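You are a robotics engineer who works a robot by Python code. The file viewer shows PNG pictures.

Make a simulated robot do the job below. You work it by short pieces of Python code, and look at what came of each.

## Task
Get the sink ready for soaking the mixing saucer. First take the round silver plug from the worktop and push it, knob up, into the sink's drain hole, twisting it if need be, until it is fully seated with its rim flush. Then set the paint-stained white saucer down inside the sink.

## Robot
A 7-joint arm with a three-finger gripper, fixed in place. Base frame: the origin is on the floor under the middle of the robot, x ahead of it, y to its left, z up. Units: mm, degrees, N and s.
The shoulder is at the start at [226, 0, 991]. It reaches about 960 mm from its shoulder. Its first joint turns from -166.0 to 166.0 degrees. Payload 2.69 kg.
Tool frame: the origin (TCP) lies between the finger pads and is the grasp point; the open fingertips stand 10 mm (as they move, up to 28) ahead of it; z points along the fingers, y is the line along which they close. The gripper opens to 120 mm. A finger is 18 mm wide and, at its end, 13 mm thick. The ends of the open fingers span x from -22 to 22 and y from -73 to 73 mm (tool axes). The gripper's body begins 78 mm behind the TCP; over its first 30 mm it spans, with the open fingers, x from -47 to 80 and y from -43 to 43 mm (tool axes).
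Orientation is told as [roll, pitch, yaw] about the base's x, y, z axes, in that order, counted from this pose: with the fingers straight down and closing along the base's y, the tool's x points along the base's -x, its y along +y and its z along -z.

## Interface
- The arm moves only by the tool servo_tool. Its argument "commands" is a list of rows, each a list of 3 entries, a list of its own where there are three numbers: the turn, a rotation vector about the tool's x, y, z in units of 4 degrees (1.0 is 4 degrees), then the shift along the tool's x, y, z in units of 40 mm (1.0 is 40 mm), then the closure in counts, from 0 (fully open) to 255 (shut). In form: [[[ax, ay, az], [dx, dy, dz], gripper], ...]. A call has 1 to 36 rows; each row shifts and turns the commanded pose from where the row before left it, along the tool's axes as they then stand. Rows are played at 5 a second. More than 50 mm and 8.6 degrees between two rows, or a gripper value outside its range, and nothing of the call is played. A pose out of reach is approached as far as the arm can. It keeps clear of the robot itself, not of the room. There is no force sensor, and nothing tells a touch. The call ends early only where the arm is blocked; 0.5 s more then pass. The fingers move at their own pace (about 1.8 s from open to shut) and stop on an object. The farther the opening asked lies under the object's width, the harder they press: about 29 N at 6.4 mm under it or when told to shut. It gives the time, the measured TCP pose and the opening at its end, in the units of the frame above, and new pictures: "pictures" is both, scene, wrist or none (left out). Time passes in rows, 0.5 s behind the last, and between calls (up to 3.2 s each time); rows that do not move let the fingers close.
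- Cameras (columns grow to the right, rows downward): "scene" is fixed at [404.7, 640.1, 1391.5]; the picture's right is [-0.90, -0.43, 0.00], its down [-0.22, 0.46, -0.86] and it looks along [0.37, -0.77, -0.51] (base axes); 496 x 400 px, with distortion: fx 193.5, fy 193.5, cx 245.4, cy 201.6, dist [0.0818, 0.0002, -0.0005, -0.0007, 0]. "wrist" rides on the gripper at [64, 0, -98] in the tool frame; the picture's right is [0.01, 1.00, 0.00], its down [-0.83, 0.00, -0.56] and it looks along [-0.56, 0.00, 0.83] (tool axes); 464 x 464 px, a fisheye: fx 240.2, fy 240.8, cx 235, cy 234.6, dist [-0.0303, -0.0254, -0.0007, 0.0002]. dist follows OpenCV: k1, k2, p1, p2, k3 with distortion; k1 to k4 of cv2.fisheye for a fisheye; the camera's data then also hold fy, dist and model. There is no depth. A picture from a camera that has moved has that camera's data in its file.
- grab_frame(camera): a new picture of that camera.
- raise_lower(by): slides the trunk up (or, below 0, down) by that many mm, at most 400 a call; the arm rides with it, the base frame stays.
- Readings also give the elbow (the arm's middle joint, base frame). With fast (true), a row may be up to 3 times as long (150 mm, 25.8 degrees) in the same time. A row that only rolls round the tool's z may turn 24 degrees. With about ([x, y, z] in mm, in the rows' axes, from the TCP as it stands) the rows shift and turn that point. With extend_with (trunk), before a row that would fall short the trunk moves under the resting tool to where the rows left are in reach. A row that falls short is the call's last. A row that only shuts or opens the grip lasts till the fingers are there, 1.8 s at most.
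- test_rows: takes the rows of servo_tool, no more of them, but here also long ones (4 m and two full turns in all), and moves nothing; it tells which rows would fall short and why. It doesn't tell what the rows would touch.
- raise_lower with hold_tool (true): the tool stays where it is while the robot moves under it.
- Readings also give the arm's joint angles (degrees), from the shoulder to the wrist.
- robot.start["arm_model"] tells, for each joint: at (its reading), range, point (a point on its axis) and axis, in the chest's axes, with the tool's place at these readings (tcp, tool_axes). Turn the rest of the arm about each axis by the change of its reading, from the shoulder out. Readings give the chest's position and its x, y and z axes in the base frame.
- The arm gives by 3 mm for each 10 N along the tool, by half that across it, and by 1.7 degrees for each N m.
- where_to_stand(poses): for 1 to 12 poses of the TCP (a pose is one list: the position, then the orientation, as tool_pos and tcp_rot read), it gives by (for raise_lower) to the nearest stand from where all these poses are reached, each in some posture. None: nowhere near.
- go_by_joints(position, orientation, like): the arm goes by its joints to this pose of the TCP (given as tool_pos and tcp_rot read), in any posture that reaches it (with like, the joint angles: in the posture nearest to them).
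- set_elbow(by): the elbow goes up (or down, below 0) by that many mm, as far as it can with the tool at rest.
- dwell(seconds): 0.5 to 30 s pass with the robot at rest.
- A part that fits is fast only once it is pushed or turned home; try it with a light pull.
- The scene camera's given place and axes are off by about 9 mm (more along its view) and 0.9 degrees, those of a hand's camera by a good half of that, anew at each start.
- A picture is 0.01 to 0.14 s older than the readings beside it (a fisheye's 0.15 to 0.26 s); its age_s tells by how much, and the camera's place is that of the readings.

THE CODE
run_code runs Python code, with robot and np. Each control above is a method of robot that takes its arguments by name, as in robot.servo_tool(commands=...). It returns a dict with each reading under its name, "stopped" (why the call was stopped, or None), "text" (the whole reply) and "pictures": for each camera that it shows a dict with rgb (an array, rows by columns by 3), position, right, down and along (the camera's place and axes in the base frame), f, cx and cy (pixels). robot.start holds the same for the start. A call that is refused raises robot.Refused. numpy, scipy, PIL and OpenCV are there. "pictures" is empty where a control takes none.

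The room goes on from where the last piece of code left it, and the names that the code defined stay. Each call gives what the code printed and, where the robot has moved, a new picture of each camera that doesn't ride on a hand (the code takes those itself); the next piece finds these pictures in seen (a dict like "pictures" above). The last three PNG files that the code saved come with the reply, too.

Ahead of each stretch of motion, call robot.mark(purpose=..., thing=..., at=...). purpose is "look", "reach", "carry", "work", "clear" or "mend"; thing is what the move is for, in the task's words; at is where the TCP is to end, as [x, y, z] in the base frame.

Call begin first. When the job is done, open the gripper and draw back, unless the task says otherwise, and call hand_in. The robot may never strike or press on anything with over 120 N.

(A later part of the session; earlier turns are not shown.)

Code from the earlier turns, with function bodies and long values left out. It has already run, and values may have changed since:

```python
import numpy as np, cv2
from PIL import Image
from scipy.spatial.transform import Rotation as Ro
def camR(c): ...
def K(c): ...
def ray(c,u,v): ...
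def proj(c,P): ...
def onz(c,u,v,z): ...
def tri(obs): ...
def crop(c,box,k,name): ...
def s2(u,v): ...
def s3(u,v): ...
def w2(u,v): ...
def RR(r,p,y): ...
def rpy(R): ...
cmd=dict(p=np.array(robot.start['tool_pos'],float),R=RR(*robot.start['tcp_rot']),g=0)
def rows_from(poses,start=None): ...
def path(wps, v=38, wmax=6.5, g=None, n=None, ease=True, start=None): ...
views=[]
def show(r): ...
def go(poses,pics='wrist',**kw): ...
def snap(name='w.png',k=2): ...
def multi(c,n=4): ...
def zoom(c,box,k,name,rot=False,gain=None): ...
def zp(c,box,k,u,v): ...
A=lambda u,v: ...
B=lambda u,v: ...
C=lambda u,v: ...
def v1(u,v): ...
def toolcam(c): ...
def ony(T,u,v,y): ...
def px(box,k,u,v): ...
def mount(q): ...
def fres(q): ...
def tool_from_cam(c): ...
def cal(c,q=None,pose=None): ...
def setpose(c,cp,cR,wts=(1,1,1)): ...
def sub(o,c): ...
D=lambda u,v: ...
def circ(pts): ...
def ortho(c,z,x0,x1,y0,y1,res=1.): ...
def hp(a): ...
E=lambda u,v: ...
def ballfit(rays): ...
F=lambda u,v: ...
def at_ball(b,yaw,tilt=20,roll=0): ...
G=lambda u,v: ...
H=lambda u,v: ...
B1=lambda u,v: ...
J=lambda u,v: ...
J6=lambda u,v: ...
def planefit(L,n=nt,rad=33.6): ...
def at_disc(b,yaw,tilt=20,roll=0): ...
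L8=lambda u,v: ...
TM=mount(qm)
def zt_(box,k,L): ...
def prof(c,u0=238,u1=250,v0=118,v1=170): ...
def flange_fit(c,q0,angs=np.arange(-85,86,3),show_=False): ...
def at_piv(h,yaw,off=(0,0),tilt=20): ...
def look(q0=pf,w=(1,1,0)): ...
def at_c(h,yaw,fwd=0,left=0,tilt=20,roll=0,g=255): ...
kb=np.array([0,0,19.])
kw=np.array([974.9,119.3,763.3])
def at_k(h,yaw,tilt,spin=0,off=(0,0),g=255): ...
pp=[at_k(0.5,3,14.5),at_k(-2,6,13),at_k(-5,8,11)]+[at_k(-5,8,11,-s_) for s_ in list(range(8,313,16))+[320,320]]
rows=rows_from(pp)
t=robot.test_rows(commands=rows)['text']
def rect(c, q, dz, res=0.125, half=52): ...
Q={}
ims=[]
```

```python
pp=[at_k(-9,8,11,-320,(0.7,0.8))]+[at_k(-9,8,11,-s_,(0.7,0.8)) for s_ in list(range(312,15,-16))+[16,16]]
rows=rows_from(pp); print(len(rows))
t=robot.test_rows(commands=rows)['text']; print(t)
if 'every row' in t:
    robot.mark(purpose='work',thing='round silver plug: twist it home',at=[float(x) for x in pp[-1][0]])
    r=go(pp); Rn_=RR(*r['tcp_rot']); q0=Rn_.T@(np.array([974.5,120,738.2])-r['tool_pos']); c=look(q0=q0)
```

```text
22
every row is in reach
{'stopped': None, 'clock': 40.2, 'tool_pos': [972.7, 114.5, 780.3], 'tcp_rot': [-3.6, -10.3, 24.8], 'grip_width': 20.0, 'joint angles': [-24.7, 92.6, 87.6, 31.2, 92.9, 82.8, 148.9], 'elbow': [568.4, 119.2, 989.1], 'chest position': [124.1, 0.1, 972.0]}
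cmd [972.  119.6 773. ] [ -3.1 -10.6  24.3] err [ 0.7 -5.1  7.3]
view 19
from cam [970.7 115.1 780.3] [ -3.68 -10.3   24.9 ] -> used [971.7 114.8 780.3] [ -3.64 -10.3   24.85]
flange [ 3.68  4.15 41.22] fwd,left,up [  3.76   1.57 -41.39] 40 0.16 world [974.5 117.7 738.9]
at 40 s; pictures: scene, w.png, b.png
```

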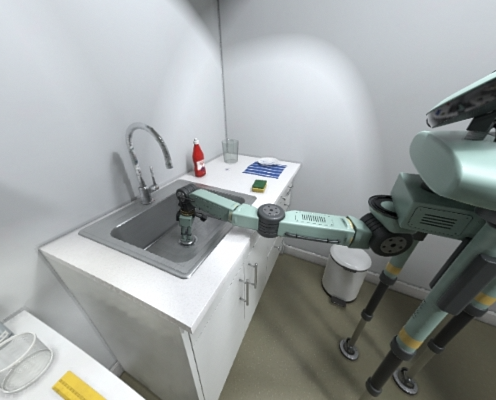

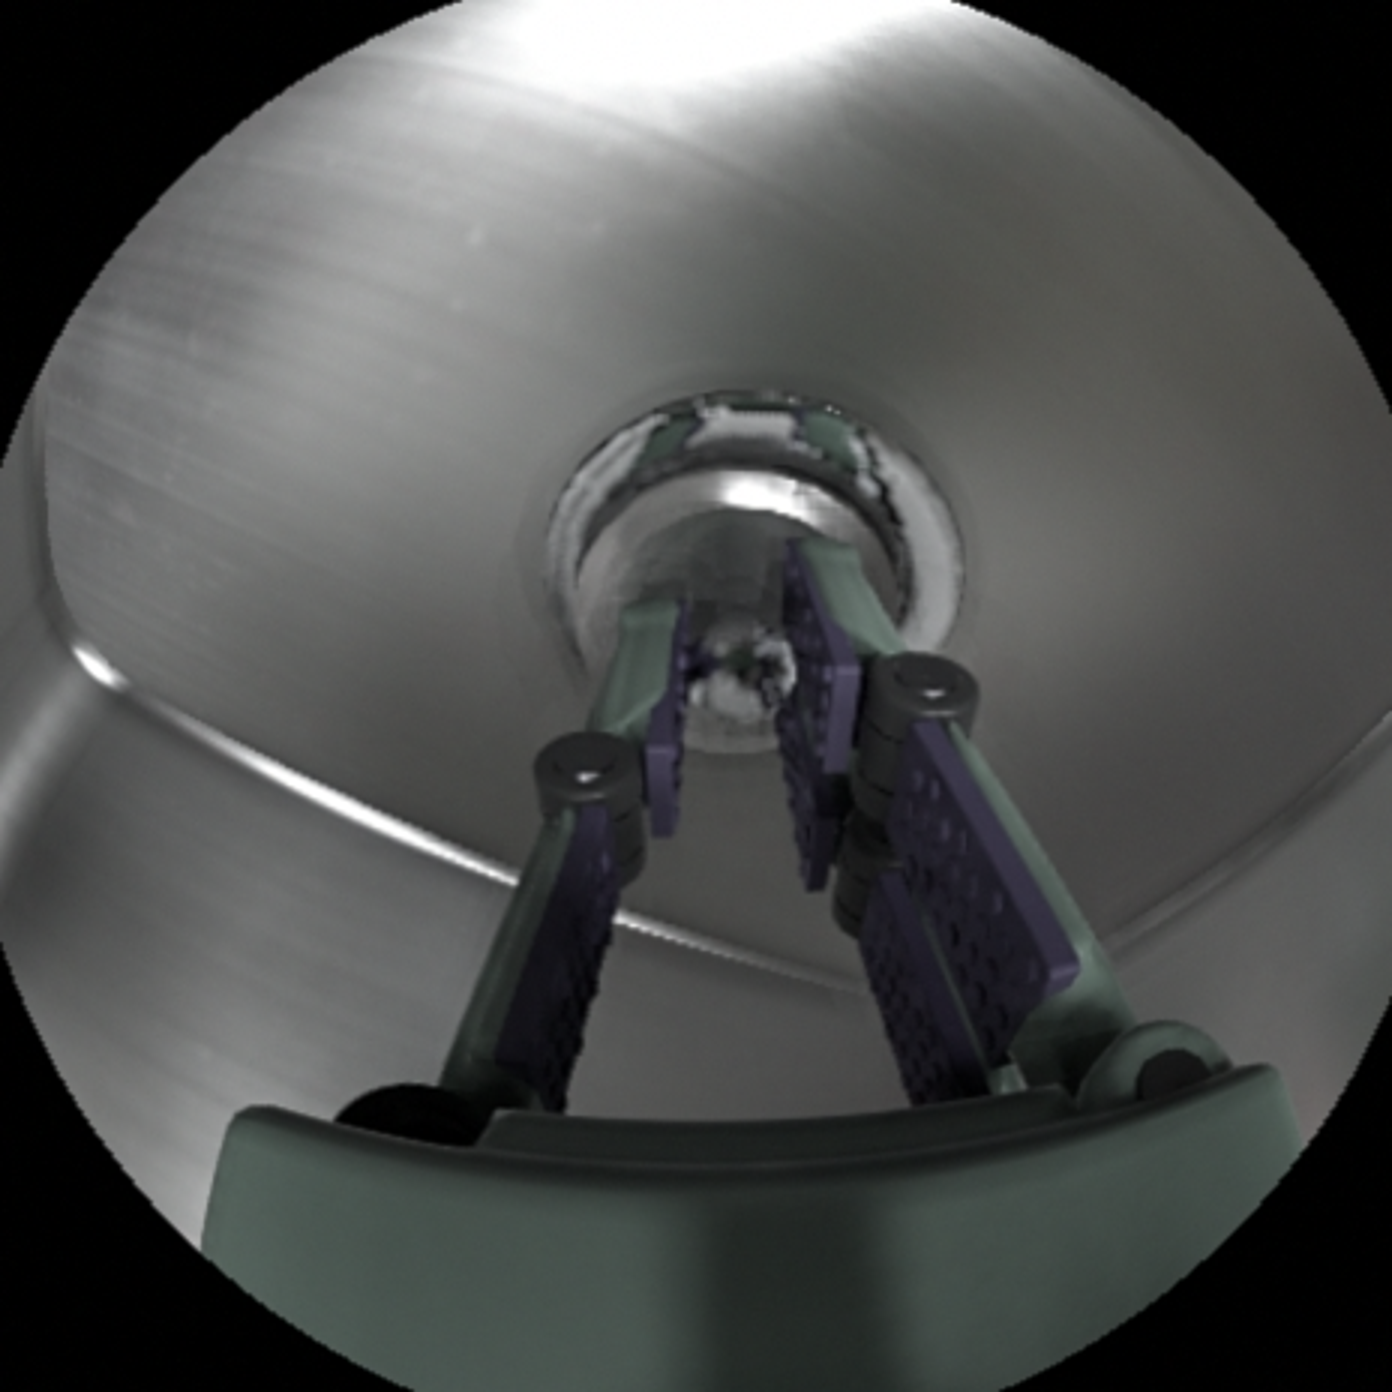

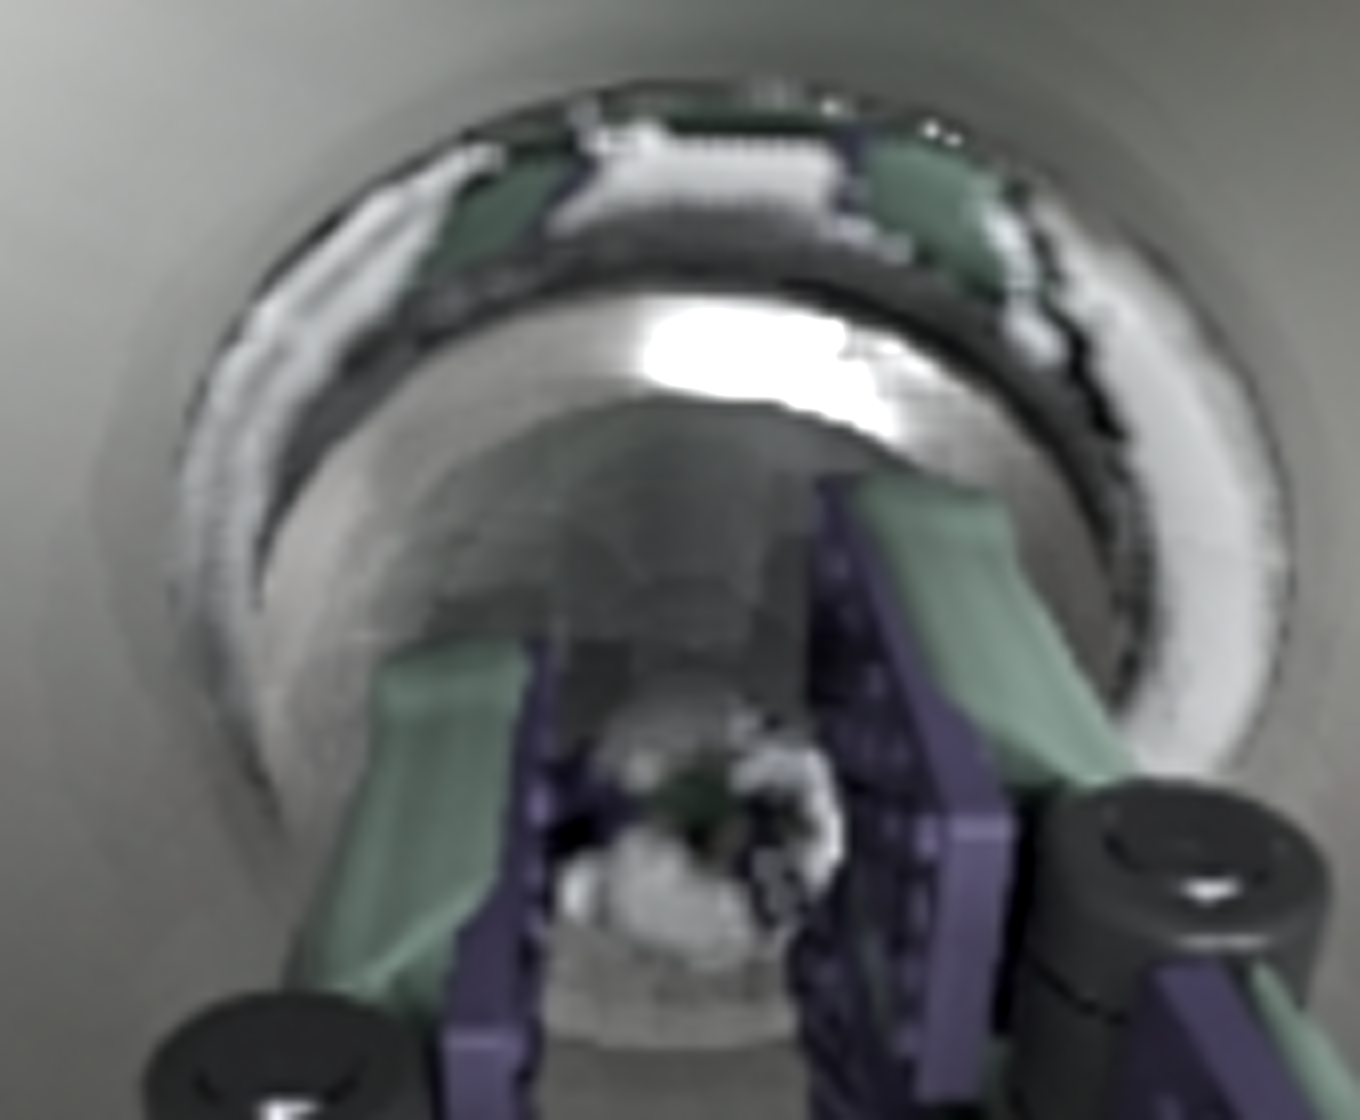

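```python
o=(-0.1,0.4)
pp=[at_k(-5,8,11,-11,o),at_k(-2.5,8,11,-5,o),at_k(-1.5,8,11,0,o),at_k(-1.5,8,11,0,o),at_k(-6,8,11,0,o),at_k(-12,8,11,0,o),at_k(-16,8,11,0,o),at_k(-16,8,11,0,o)]
robot.mark(purpose='work',thing='round silver plug: centre it and push it home',at=[float(x) for x in pp[-1][0]])
r=go(pp); Rn_=RR(*r['tcp_rot']); q0=Rn_.T@(np.array([974.5,120,738.2])-r['tool_pos']); c=look(q0=q0)
def rectshow(c,q0,dz=7.5,name='a.png'):
    q=flange_fit(c,q0)[0]; a,el=rect(c,q,dz,res=1/10); a=np.clip(a*1.3,0,255).astype(np.uint8).copy()
    for rr in (33,26): cv2.circle(a,(520,520),int(rr*10),(255,0,0),1)
    Image.fromarray(a).save(name); print('elev',el)
rectshow(c,q0)
```

```text
{'stopped': None, 'clock': 41.8, 'tool_pos': [970.3, 120.5, 780.3], 'tcp_rot': [0.0, -11.2, 8.0], 'grip_width': 20.0, 'joint angles': [-24.6, 92.6, 88.1, 30.9, 93.0, 82.6, 165.6], 'elbow': [569.3, 117.8, 989.8], 'chest position': [124.7, 0.0, 972.1]}
cmd [971.2 119.2 766. ] [  0. -11.   8.] err [-0.9  1.3 14.3]
view 20
from cam [971.5 119.1 780.4] [  0.02 -11.1    8.  ] -> used [970.9 119.8 780.3] [ 1.000e-02 -1.115e+01  8.000e+00]
flange [ 5.79 -0.47 40.84] fwd,left,up [  2.21  -0.47 -41.19] 49 0.16 world [973.1 119.6 739.2]
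elev 54.03402882942256
at 42 s; pictures: scene, w.png, b.png, a.png
```

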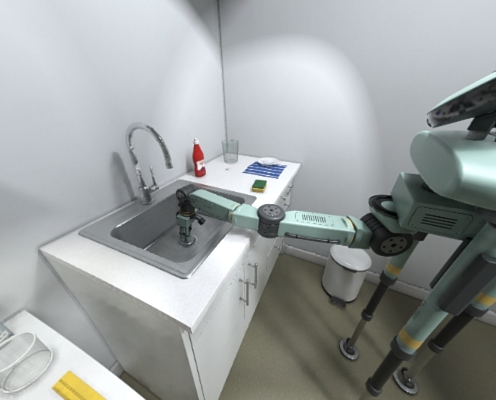

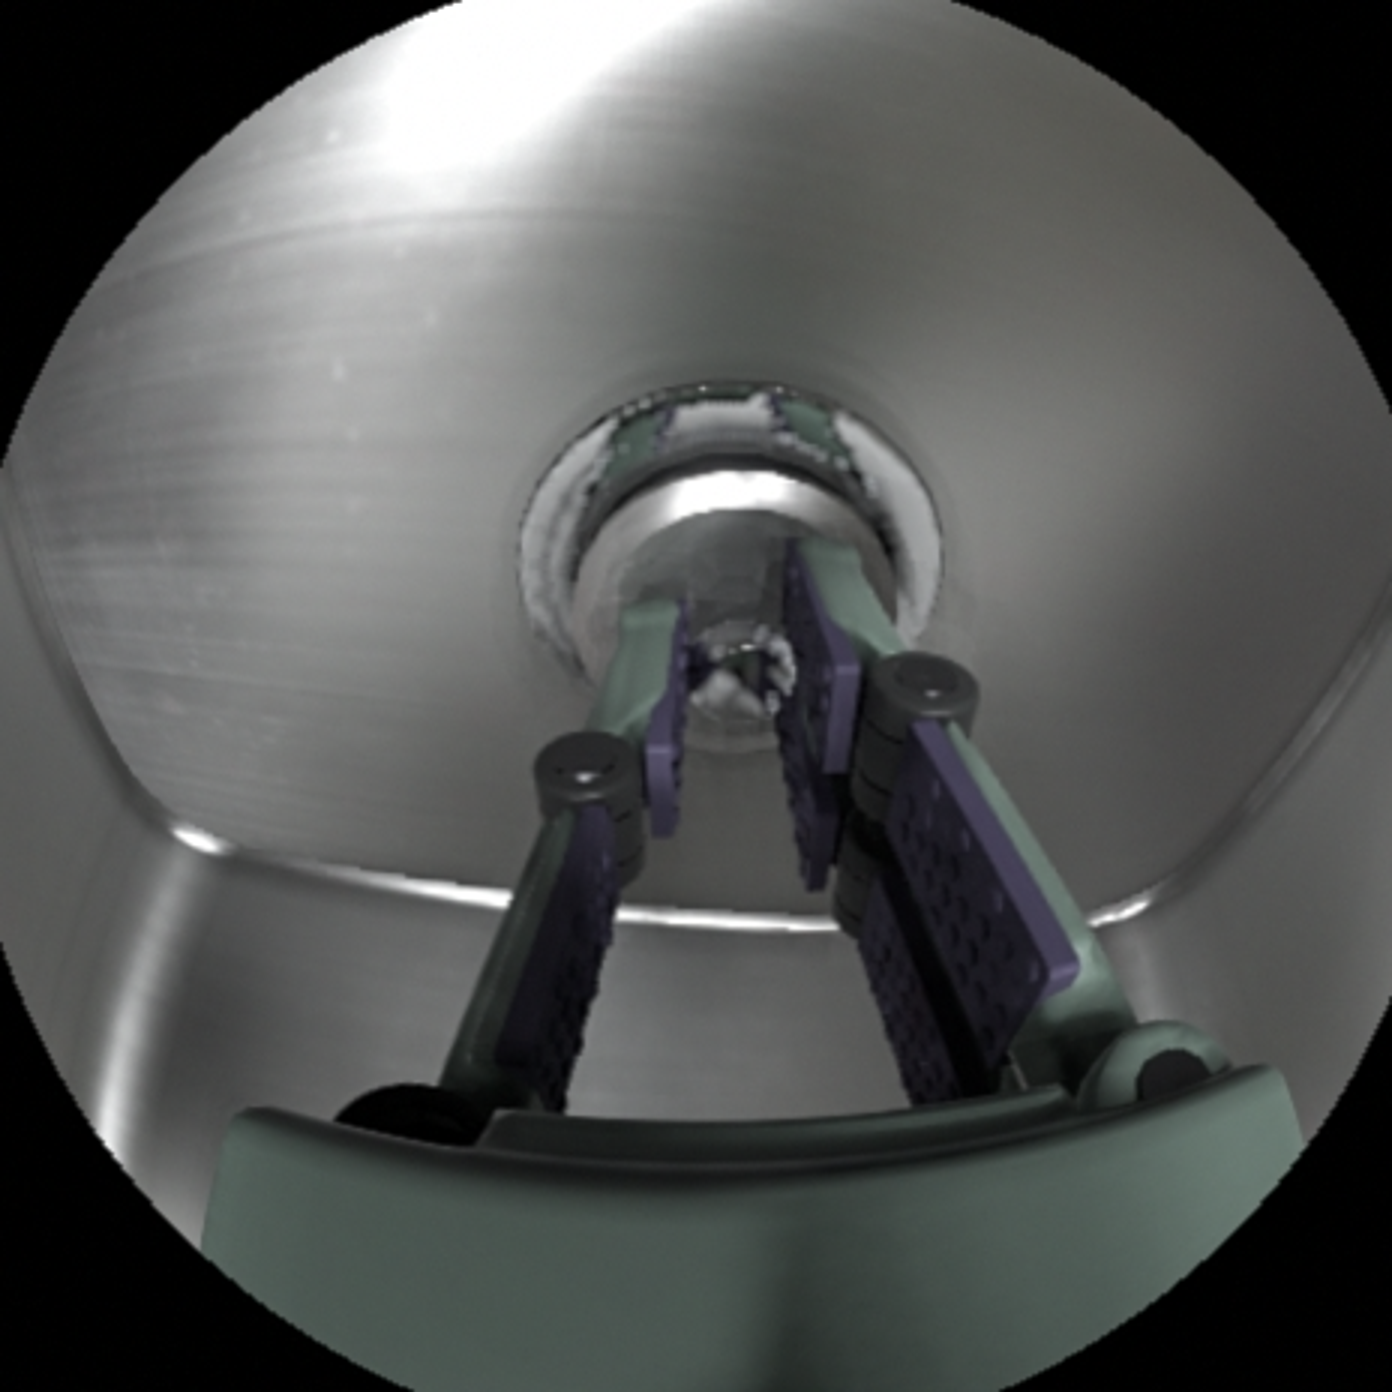

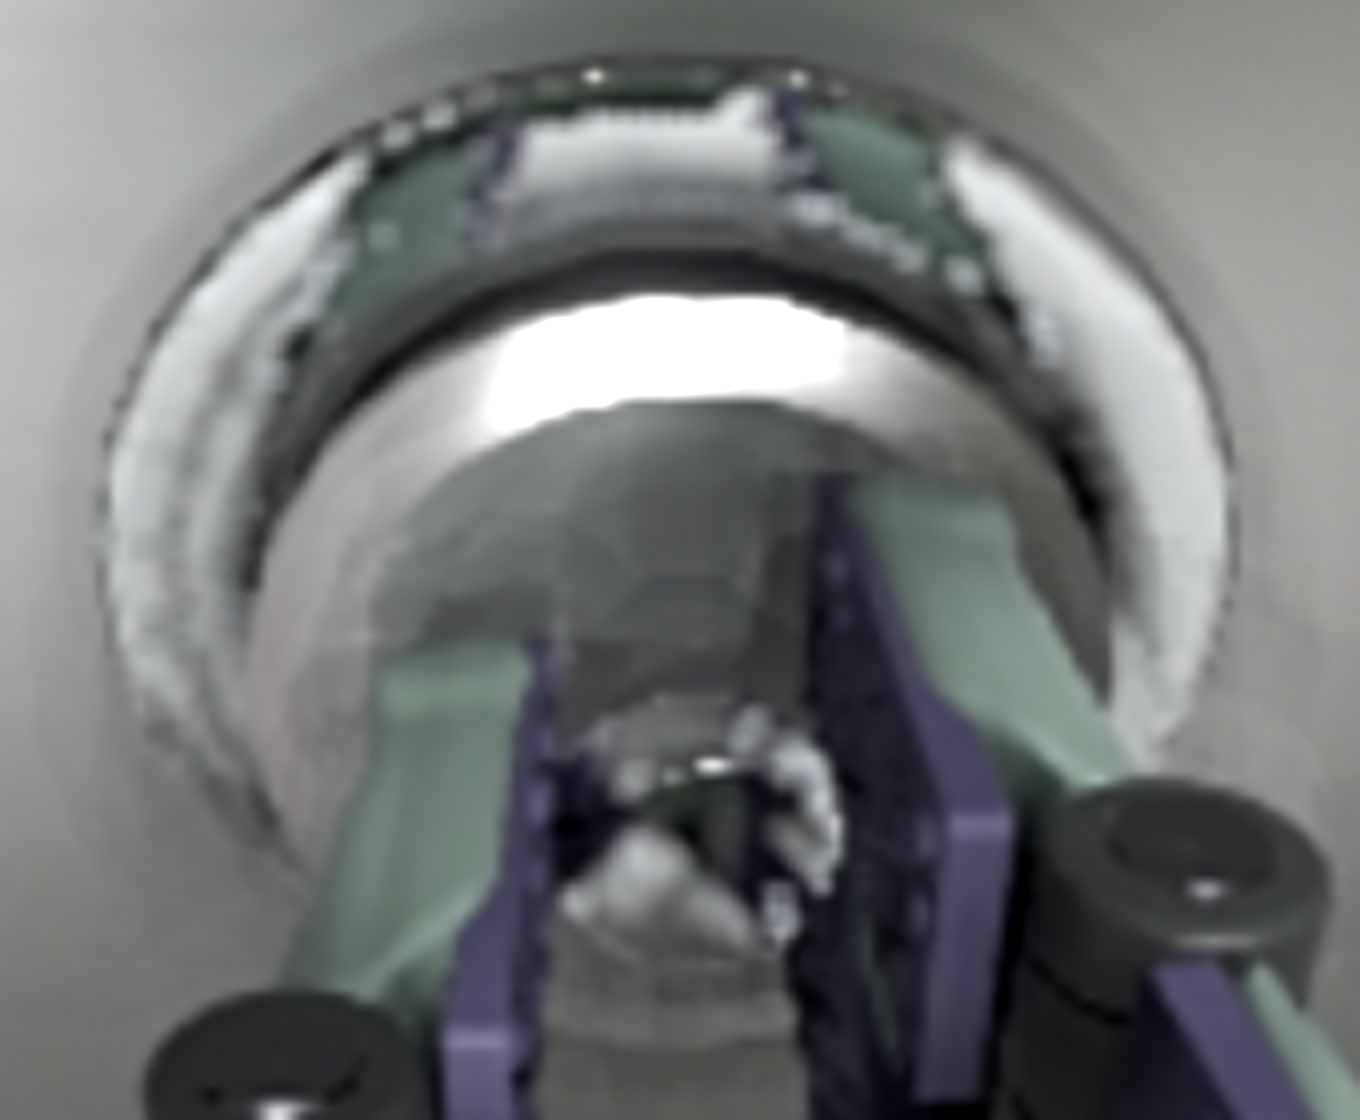

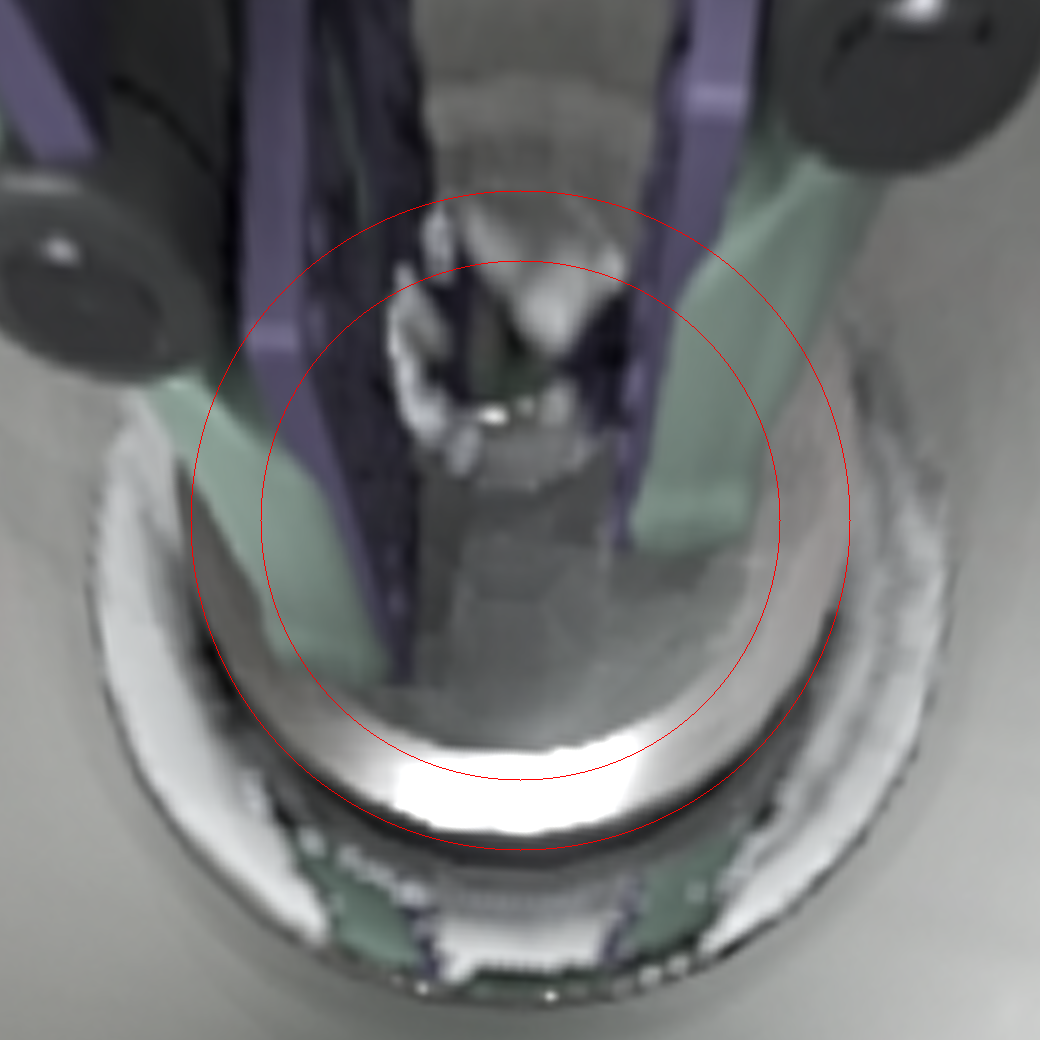

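```python
pp=[at_k(-8,8,11,0,o),at_k(-2,8,11,0,o),at_k(-1,8,11,0,o,g=215),at_k(0,8,12.5,0,o,g=175),at_k(3,8,14,0,o,g=150),at_k(4,8,15,0,o,g=150),at_k(4,8,15,0,o,g=150)]
robot.mark(purpose='mend',thing='round silver plug: let it settle flat',at=[float(x) for x in pp[-1][0]])
r=go(pp); Rn_=RR(*r['tcp_rot']); q0=Rn_.T@(np.array([974.5,120,738.2])-r['tool_pos']); c=look(q0=q0); rectshow(c,q0)
```

```text
{'stopped': None, 'clock': 43.3, 'tool_pos': [970.0, 119.8, 785.2], 'tcp_rot': [-0.1, -14.8, 8.0], 'grip_width': 49.7, 'joint angles': [-31.0, 93.0, 88.3, 43.4, 94.4, 79.5, 159.1], 'elbow': [549.2, 151.6, 992.8], 'chest position': [126.5, 0.7, 970.7]}
cmd [969.9 119.  785.7] [  0. -15.   8.] err [ 0.1  0.8 -0.5]
view 21
from cam [969.7 120.3 785.6] [  0.05 -14.84   8.06] -> used [969.8 120.1 785.4] [ -0.03 -14.82   8.03]
flange [ 7.62 -0.88 45.83] fwd,left,up [  4.35  -0.9  -46.25] 47 0.19 world [974.3 119.8 739.1]
elev 51.75280886939469
at 43 s; pictures: scene, w.png, b.png, a.png
```

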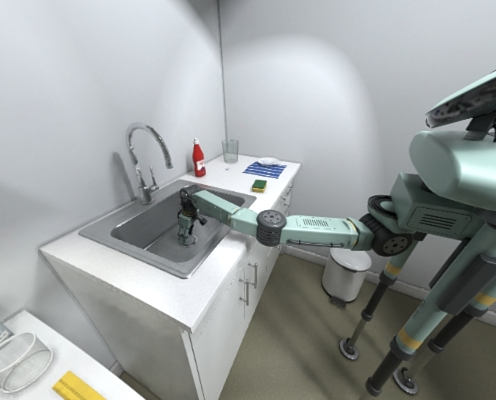

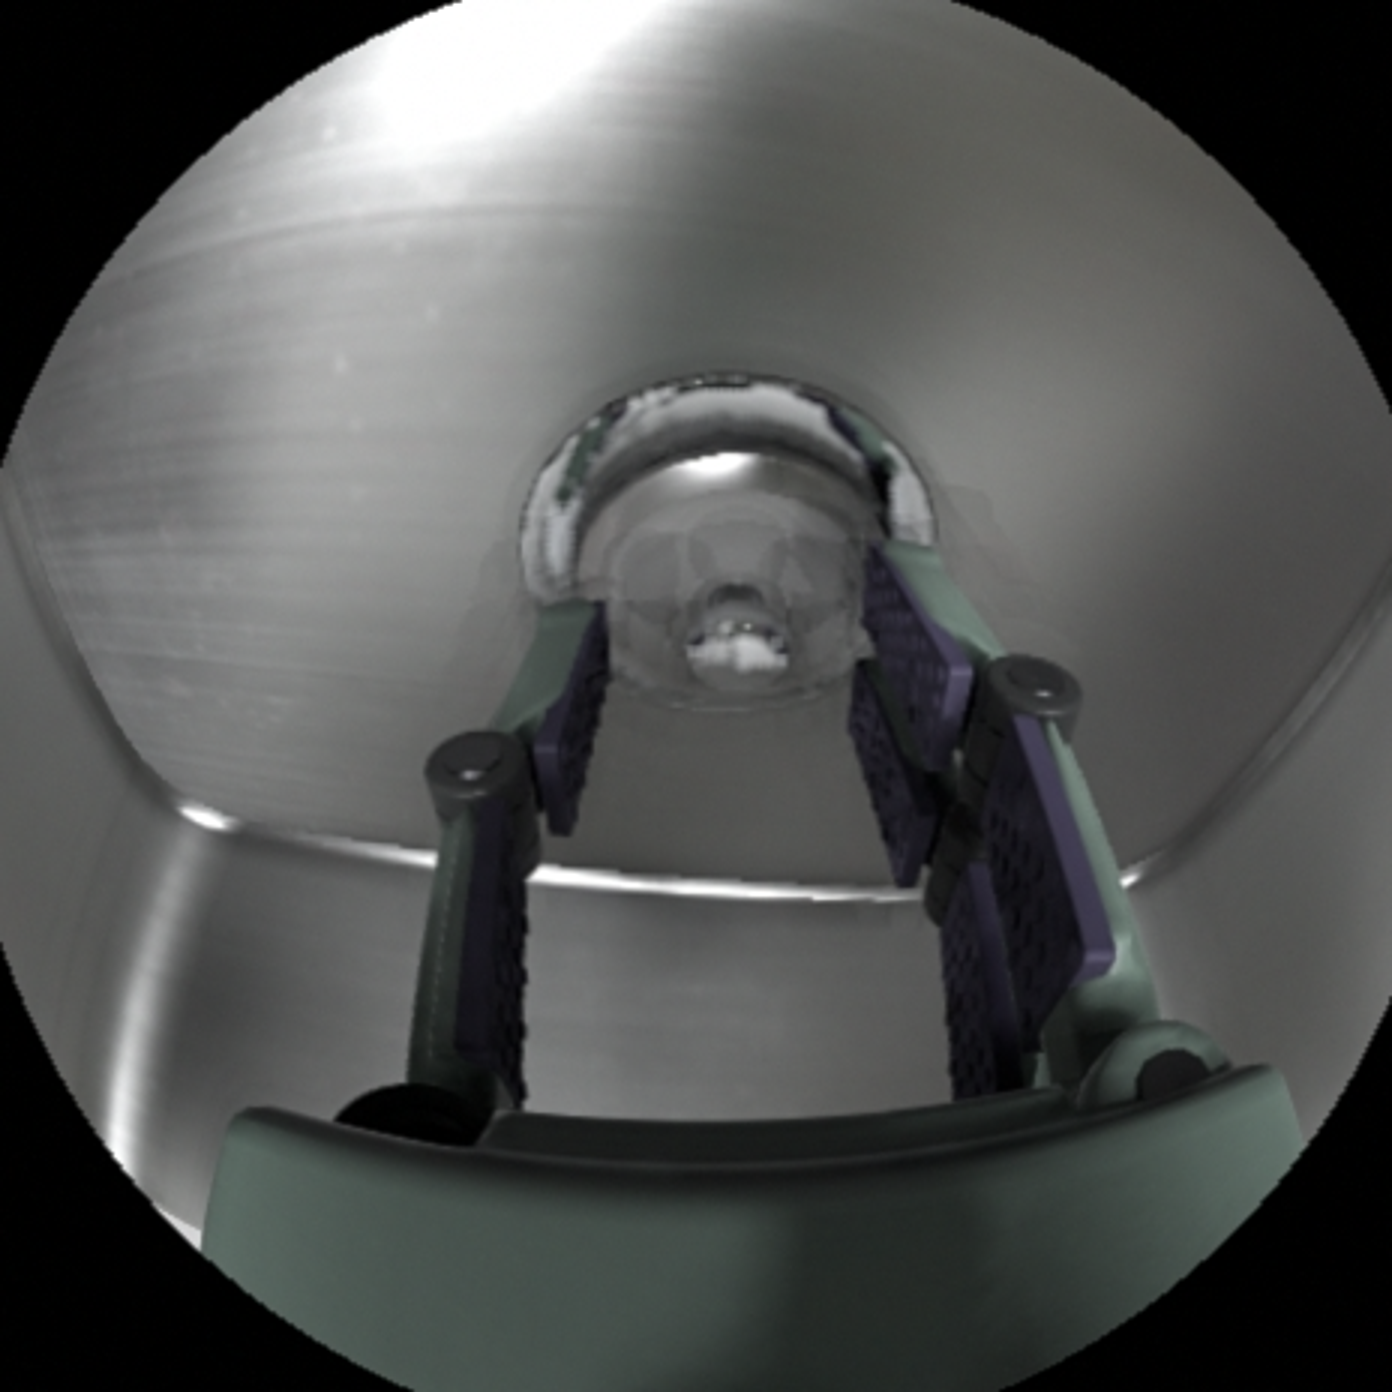

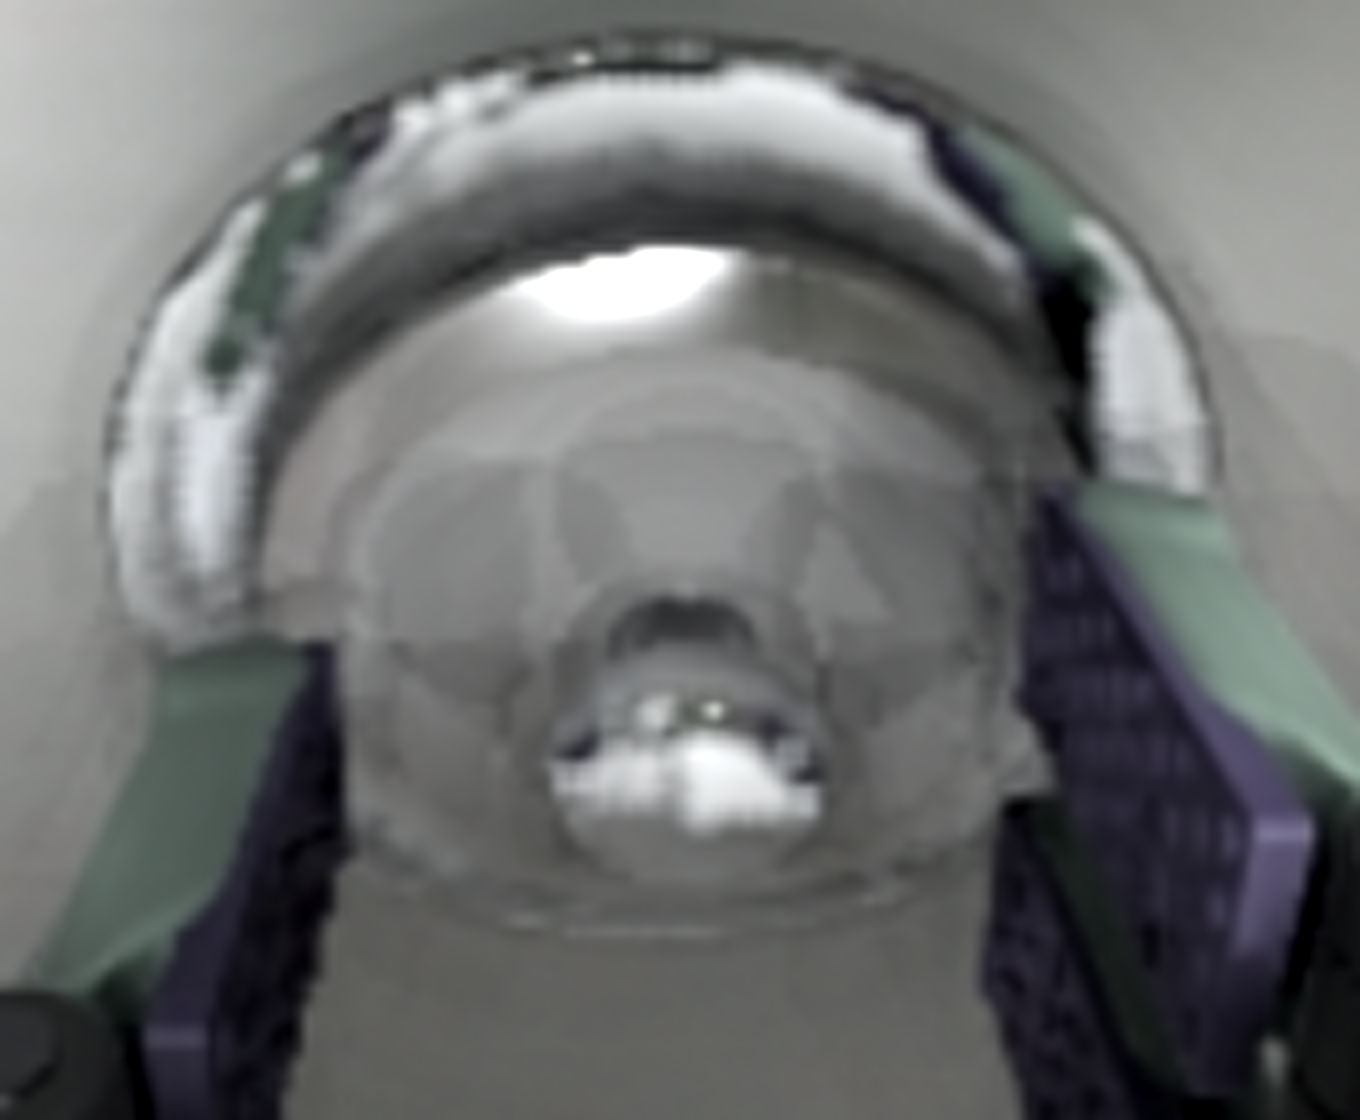

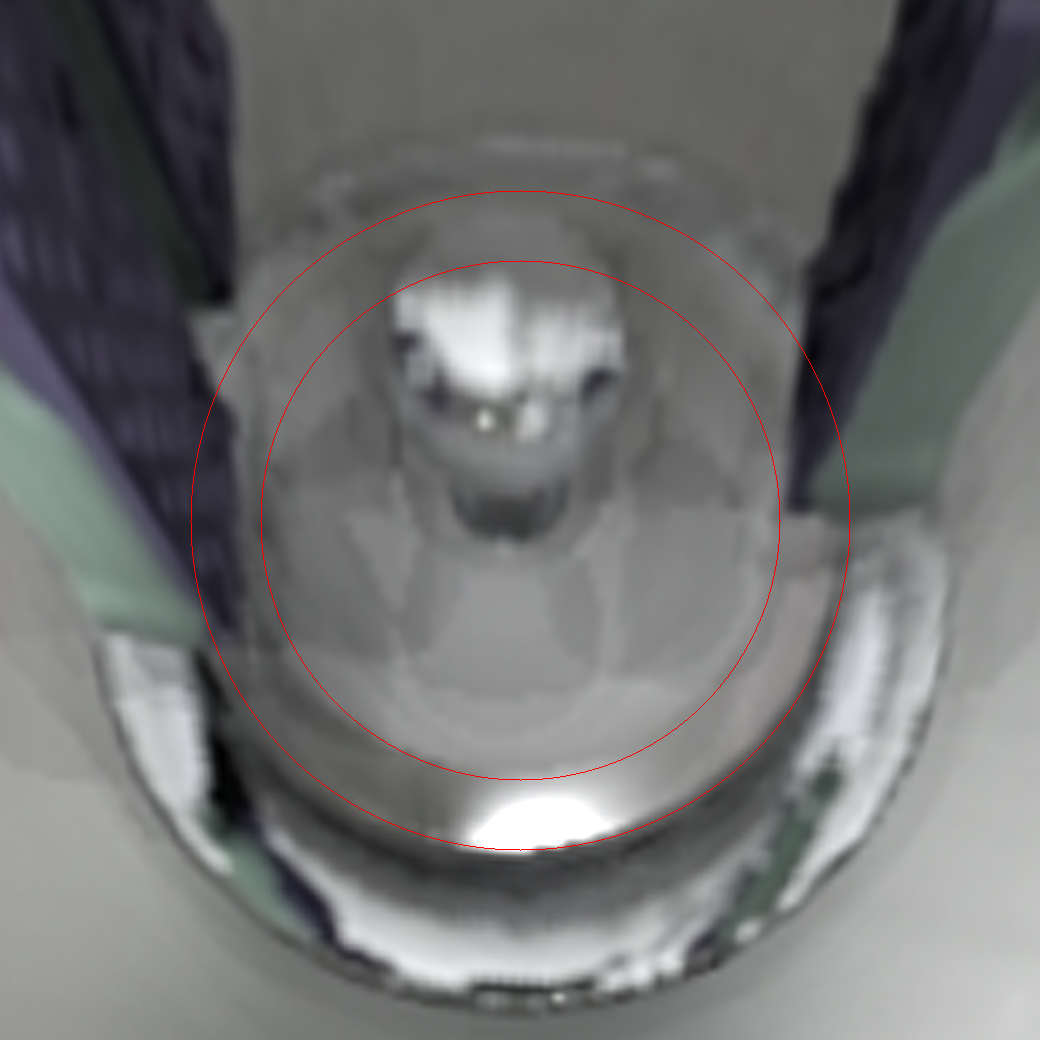

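```python
c=views[-1]; q=flange_fit(c,q0)[0]; fc=cmd['p']+cmd['R']@q; print('flange (cmd coords)',fc)
n_=c['R'].T@np.array([0,0,1.]); d_=ray(TM,*px((160,120),8,685,766))
for hk in (22,23.3,25):
    P=TM['position']+d_*((q+hk*n_-TM['position'])@n_)/(d_@n_); print(hk,'knob - flange',(c['R']@(P-q)).round(1))
tipT=np.array([0,-1.5,28.]); ktop=np.array([fc[0]-0.5,fc[1]+1.2,fc[2]+30.3])
def at_t(h,off=(0,0),g=255,tilt=12,yaw=8):
    R=RR(0,-tilt,yaw); return (ktop+[off[0],off[1],h]-R@tipT,R,g)
print(cmd['p']+cmd['R']@tipT,ktop)
pp=[at_t(-3,g=150,tilt=14),at_t(4,g=190,tilt=13),at_t(5,g=255),at_t(5,g=255),at_t(1),at_t(-2.5),at_t(-2.5,(0.2,-1.6)),at_t(-2.5,(0.2,-1.6))]
t=robot.test_rows(commands=rows_from(pp))['text']; print(t)
if 'every row' in t:
    robot.mark(purpose='work',thing='round silver plug: press its knob',at=[float(x) for x in pp[-1][0]])
    r=go(pp); Rn_=RR(*r['tcp_rot']); q0=Rn_.T@(np.array([974.3,119.8,738.8])-r['tool_pos']); c=look(q0=q0); rectshow(c,q0)
```

```text
flange (cmd coords) [974.5091988  118.77328007 739.41370682]
22 knob - flange [ 1.8  1.3 22. ]
23.3 knob - flange [ 0.6  1.1 23.3]
25 knob - flange [-1.   0.7 25. ]
[977.31546177 118.53878374 758.60666756] [974.0091988  119.97328007 769.71370682]
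every row is in reach
{'stopped': None, 'clock': 45.0, 'tool_pos': [968.4, 120.2, 794.6], 'tcp_rot': [-0.2, -12.1, 8.1], 'grip_width': 0.0, 'joint angles': [-28.0, 94.1, 89.4, 37.5, 91.6, 82.1, 162.2], 'elbow': [561.3, 138.0, 997.6], 'chest position': [125.2, -0.8, 973.4]}
cmd [968.2 119.  794.6] [  0. -12.   8.] err [ 0.2  1.2 -0. ]
view 22
from cam [968.7 117.8 794.8] [ -0.04 -12.14   8.05] -> used [968.5 119.  794.7] [ -0.12 -12.12   8.07]
flange [ 6.14 -1.77 55.57] fwd,left,up [  5.66  -1.88 -55.61] 50 0.15 world [974.4 117.9 739.1]
elev 55.33501157903744
at 45 s; pictures: scene, w.png, b.png, a.png
```

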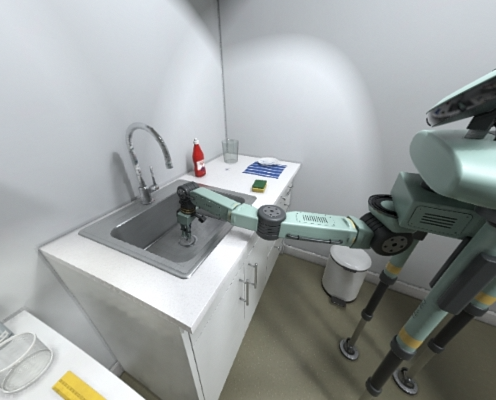

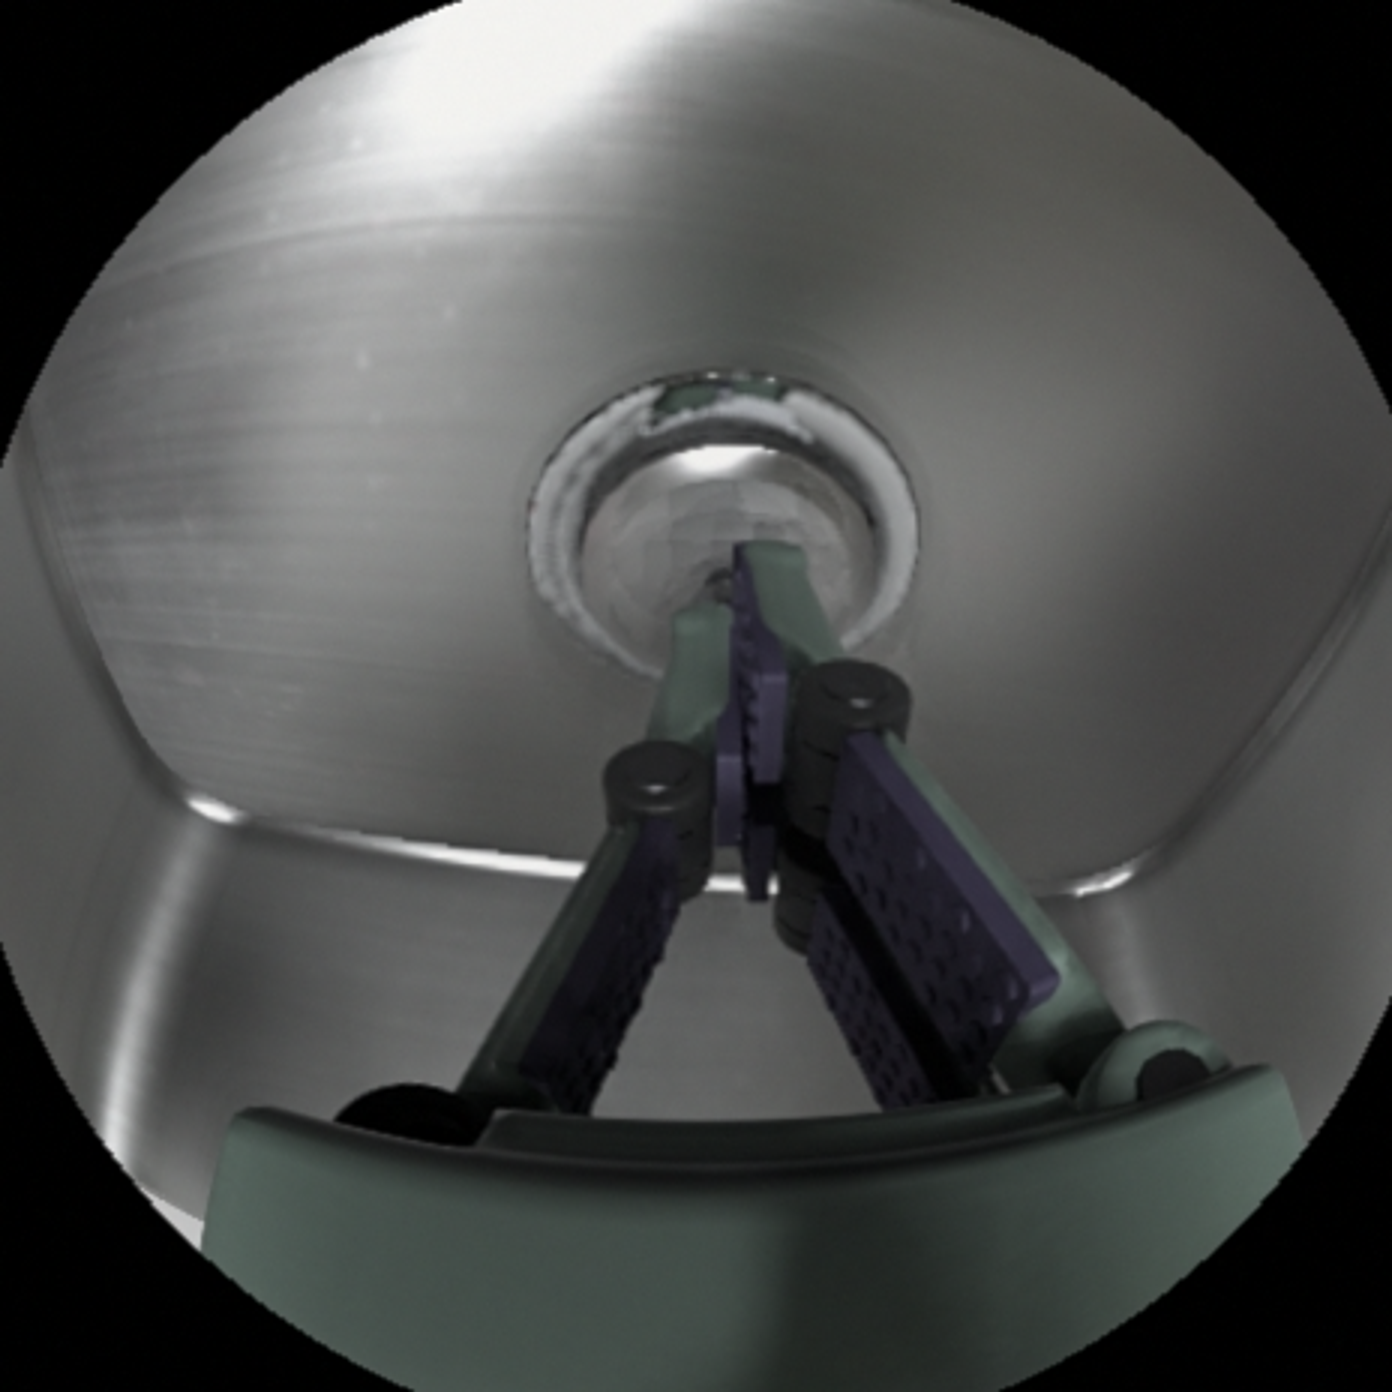

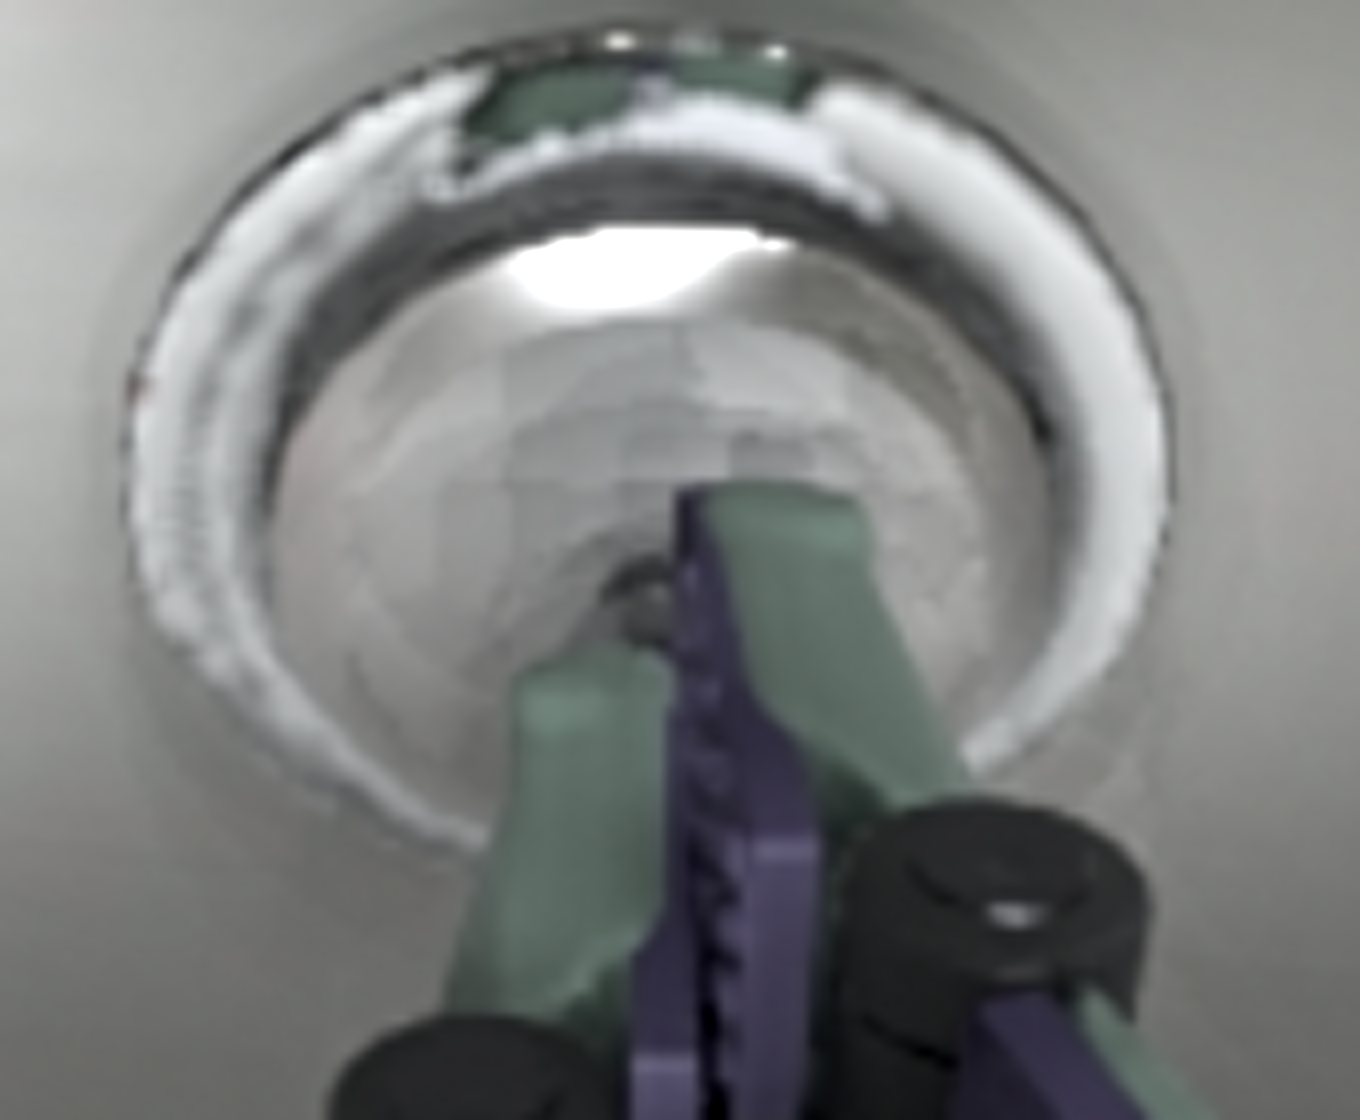

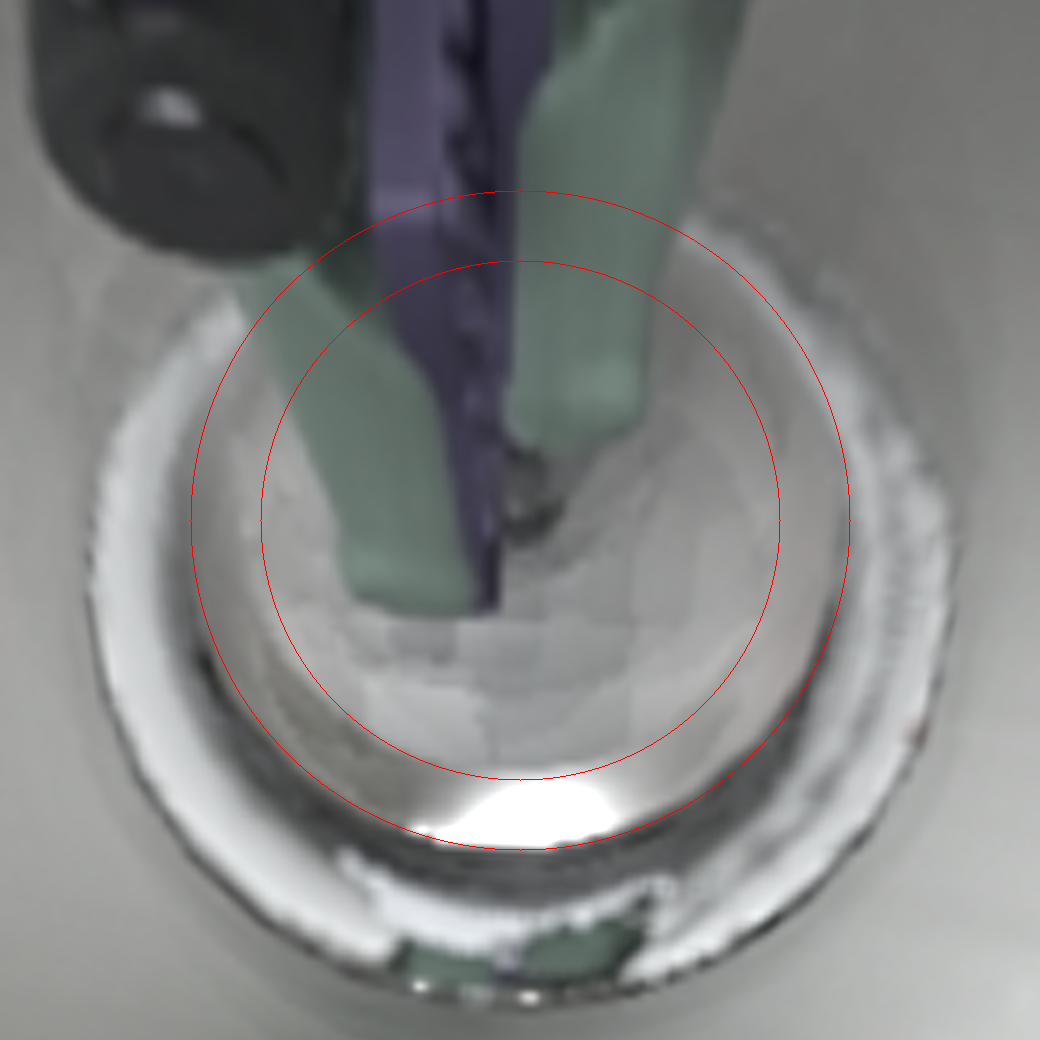

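```python
o2=(0.6,-1.9)
pp=[at_t(h,o2) for h in (-6,-11,-16,-20,-24,-24)]
robot.mark(purpose='work',thing='round silver plug: push it home',at=[float(x) for x in pp[-1][0]])
r=go(pp); Rn_=RR(*r['tcp_rot']); q0=Rn_.T@(np.array([974.3,119.2,738.8])-r['tool_pos']); c=look(q0=q0); rectshow(c,q0)
```

```text
{'stopped': None, 'clock': 46.4, 'tool_pos': [968.3, 118.8, 793.6], 'tcp_rot': [0.1, -12.7, 8.2], 'grip_width': 0.0, 'joint angles': [-28.0, 93.7, 89.5, 37.7, 92.0, 81.4, 161.9], 'elbow': [561.3, 137.7, 997.3], 'chest position': [124.6, -1.6, 974.7]}
cmd [968.6 118.7 773.1] [  0. -12.   8.] err [-0.3  0.1 20.5]
view 23
from cam [969.2 117.9 795.1] [  0.03 -12.8    8.1 ] -> used [968.7 118.3 794.4] [  0.07 -12.75   8.15]
flange [ 6.23 -0.21 54.25] fwd,left,up [  5.89  -0.15 -54.29] 50 0.17 world [974.6 119.  740.1]
elev 54.52568146468561
at 46 s; pictures: scene, w.png, b.png, a.png
```

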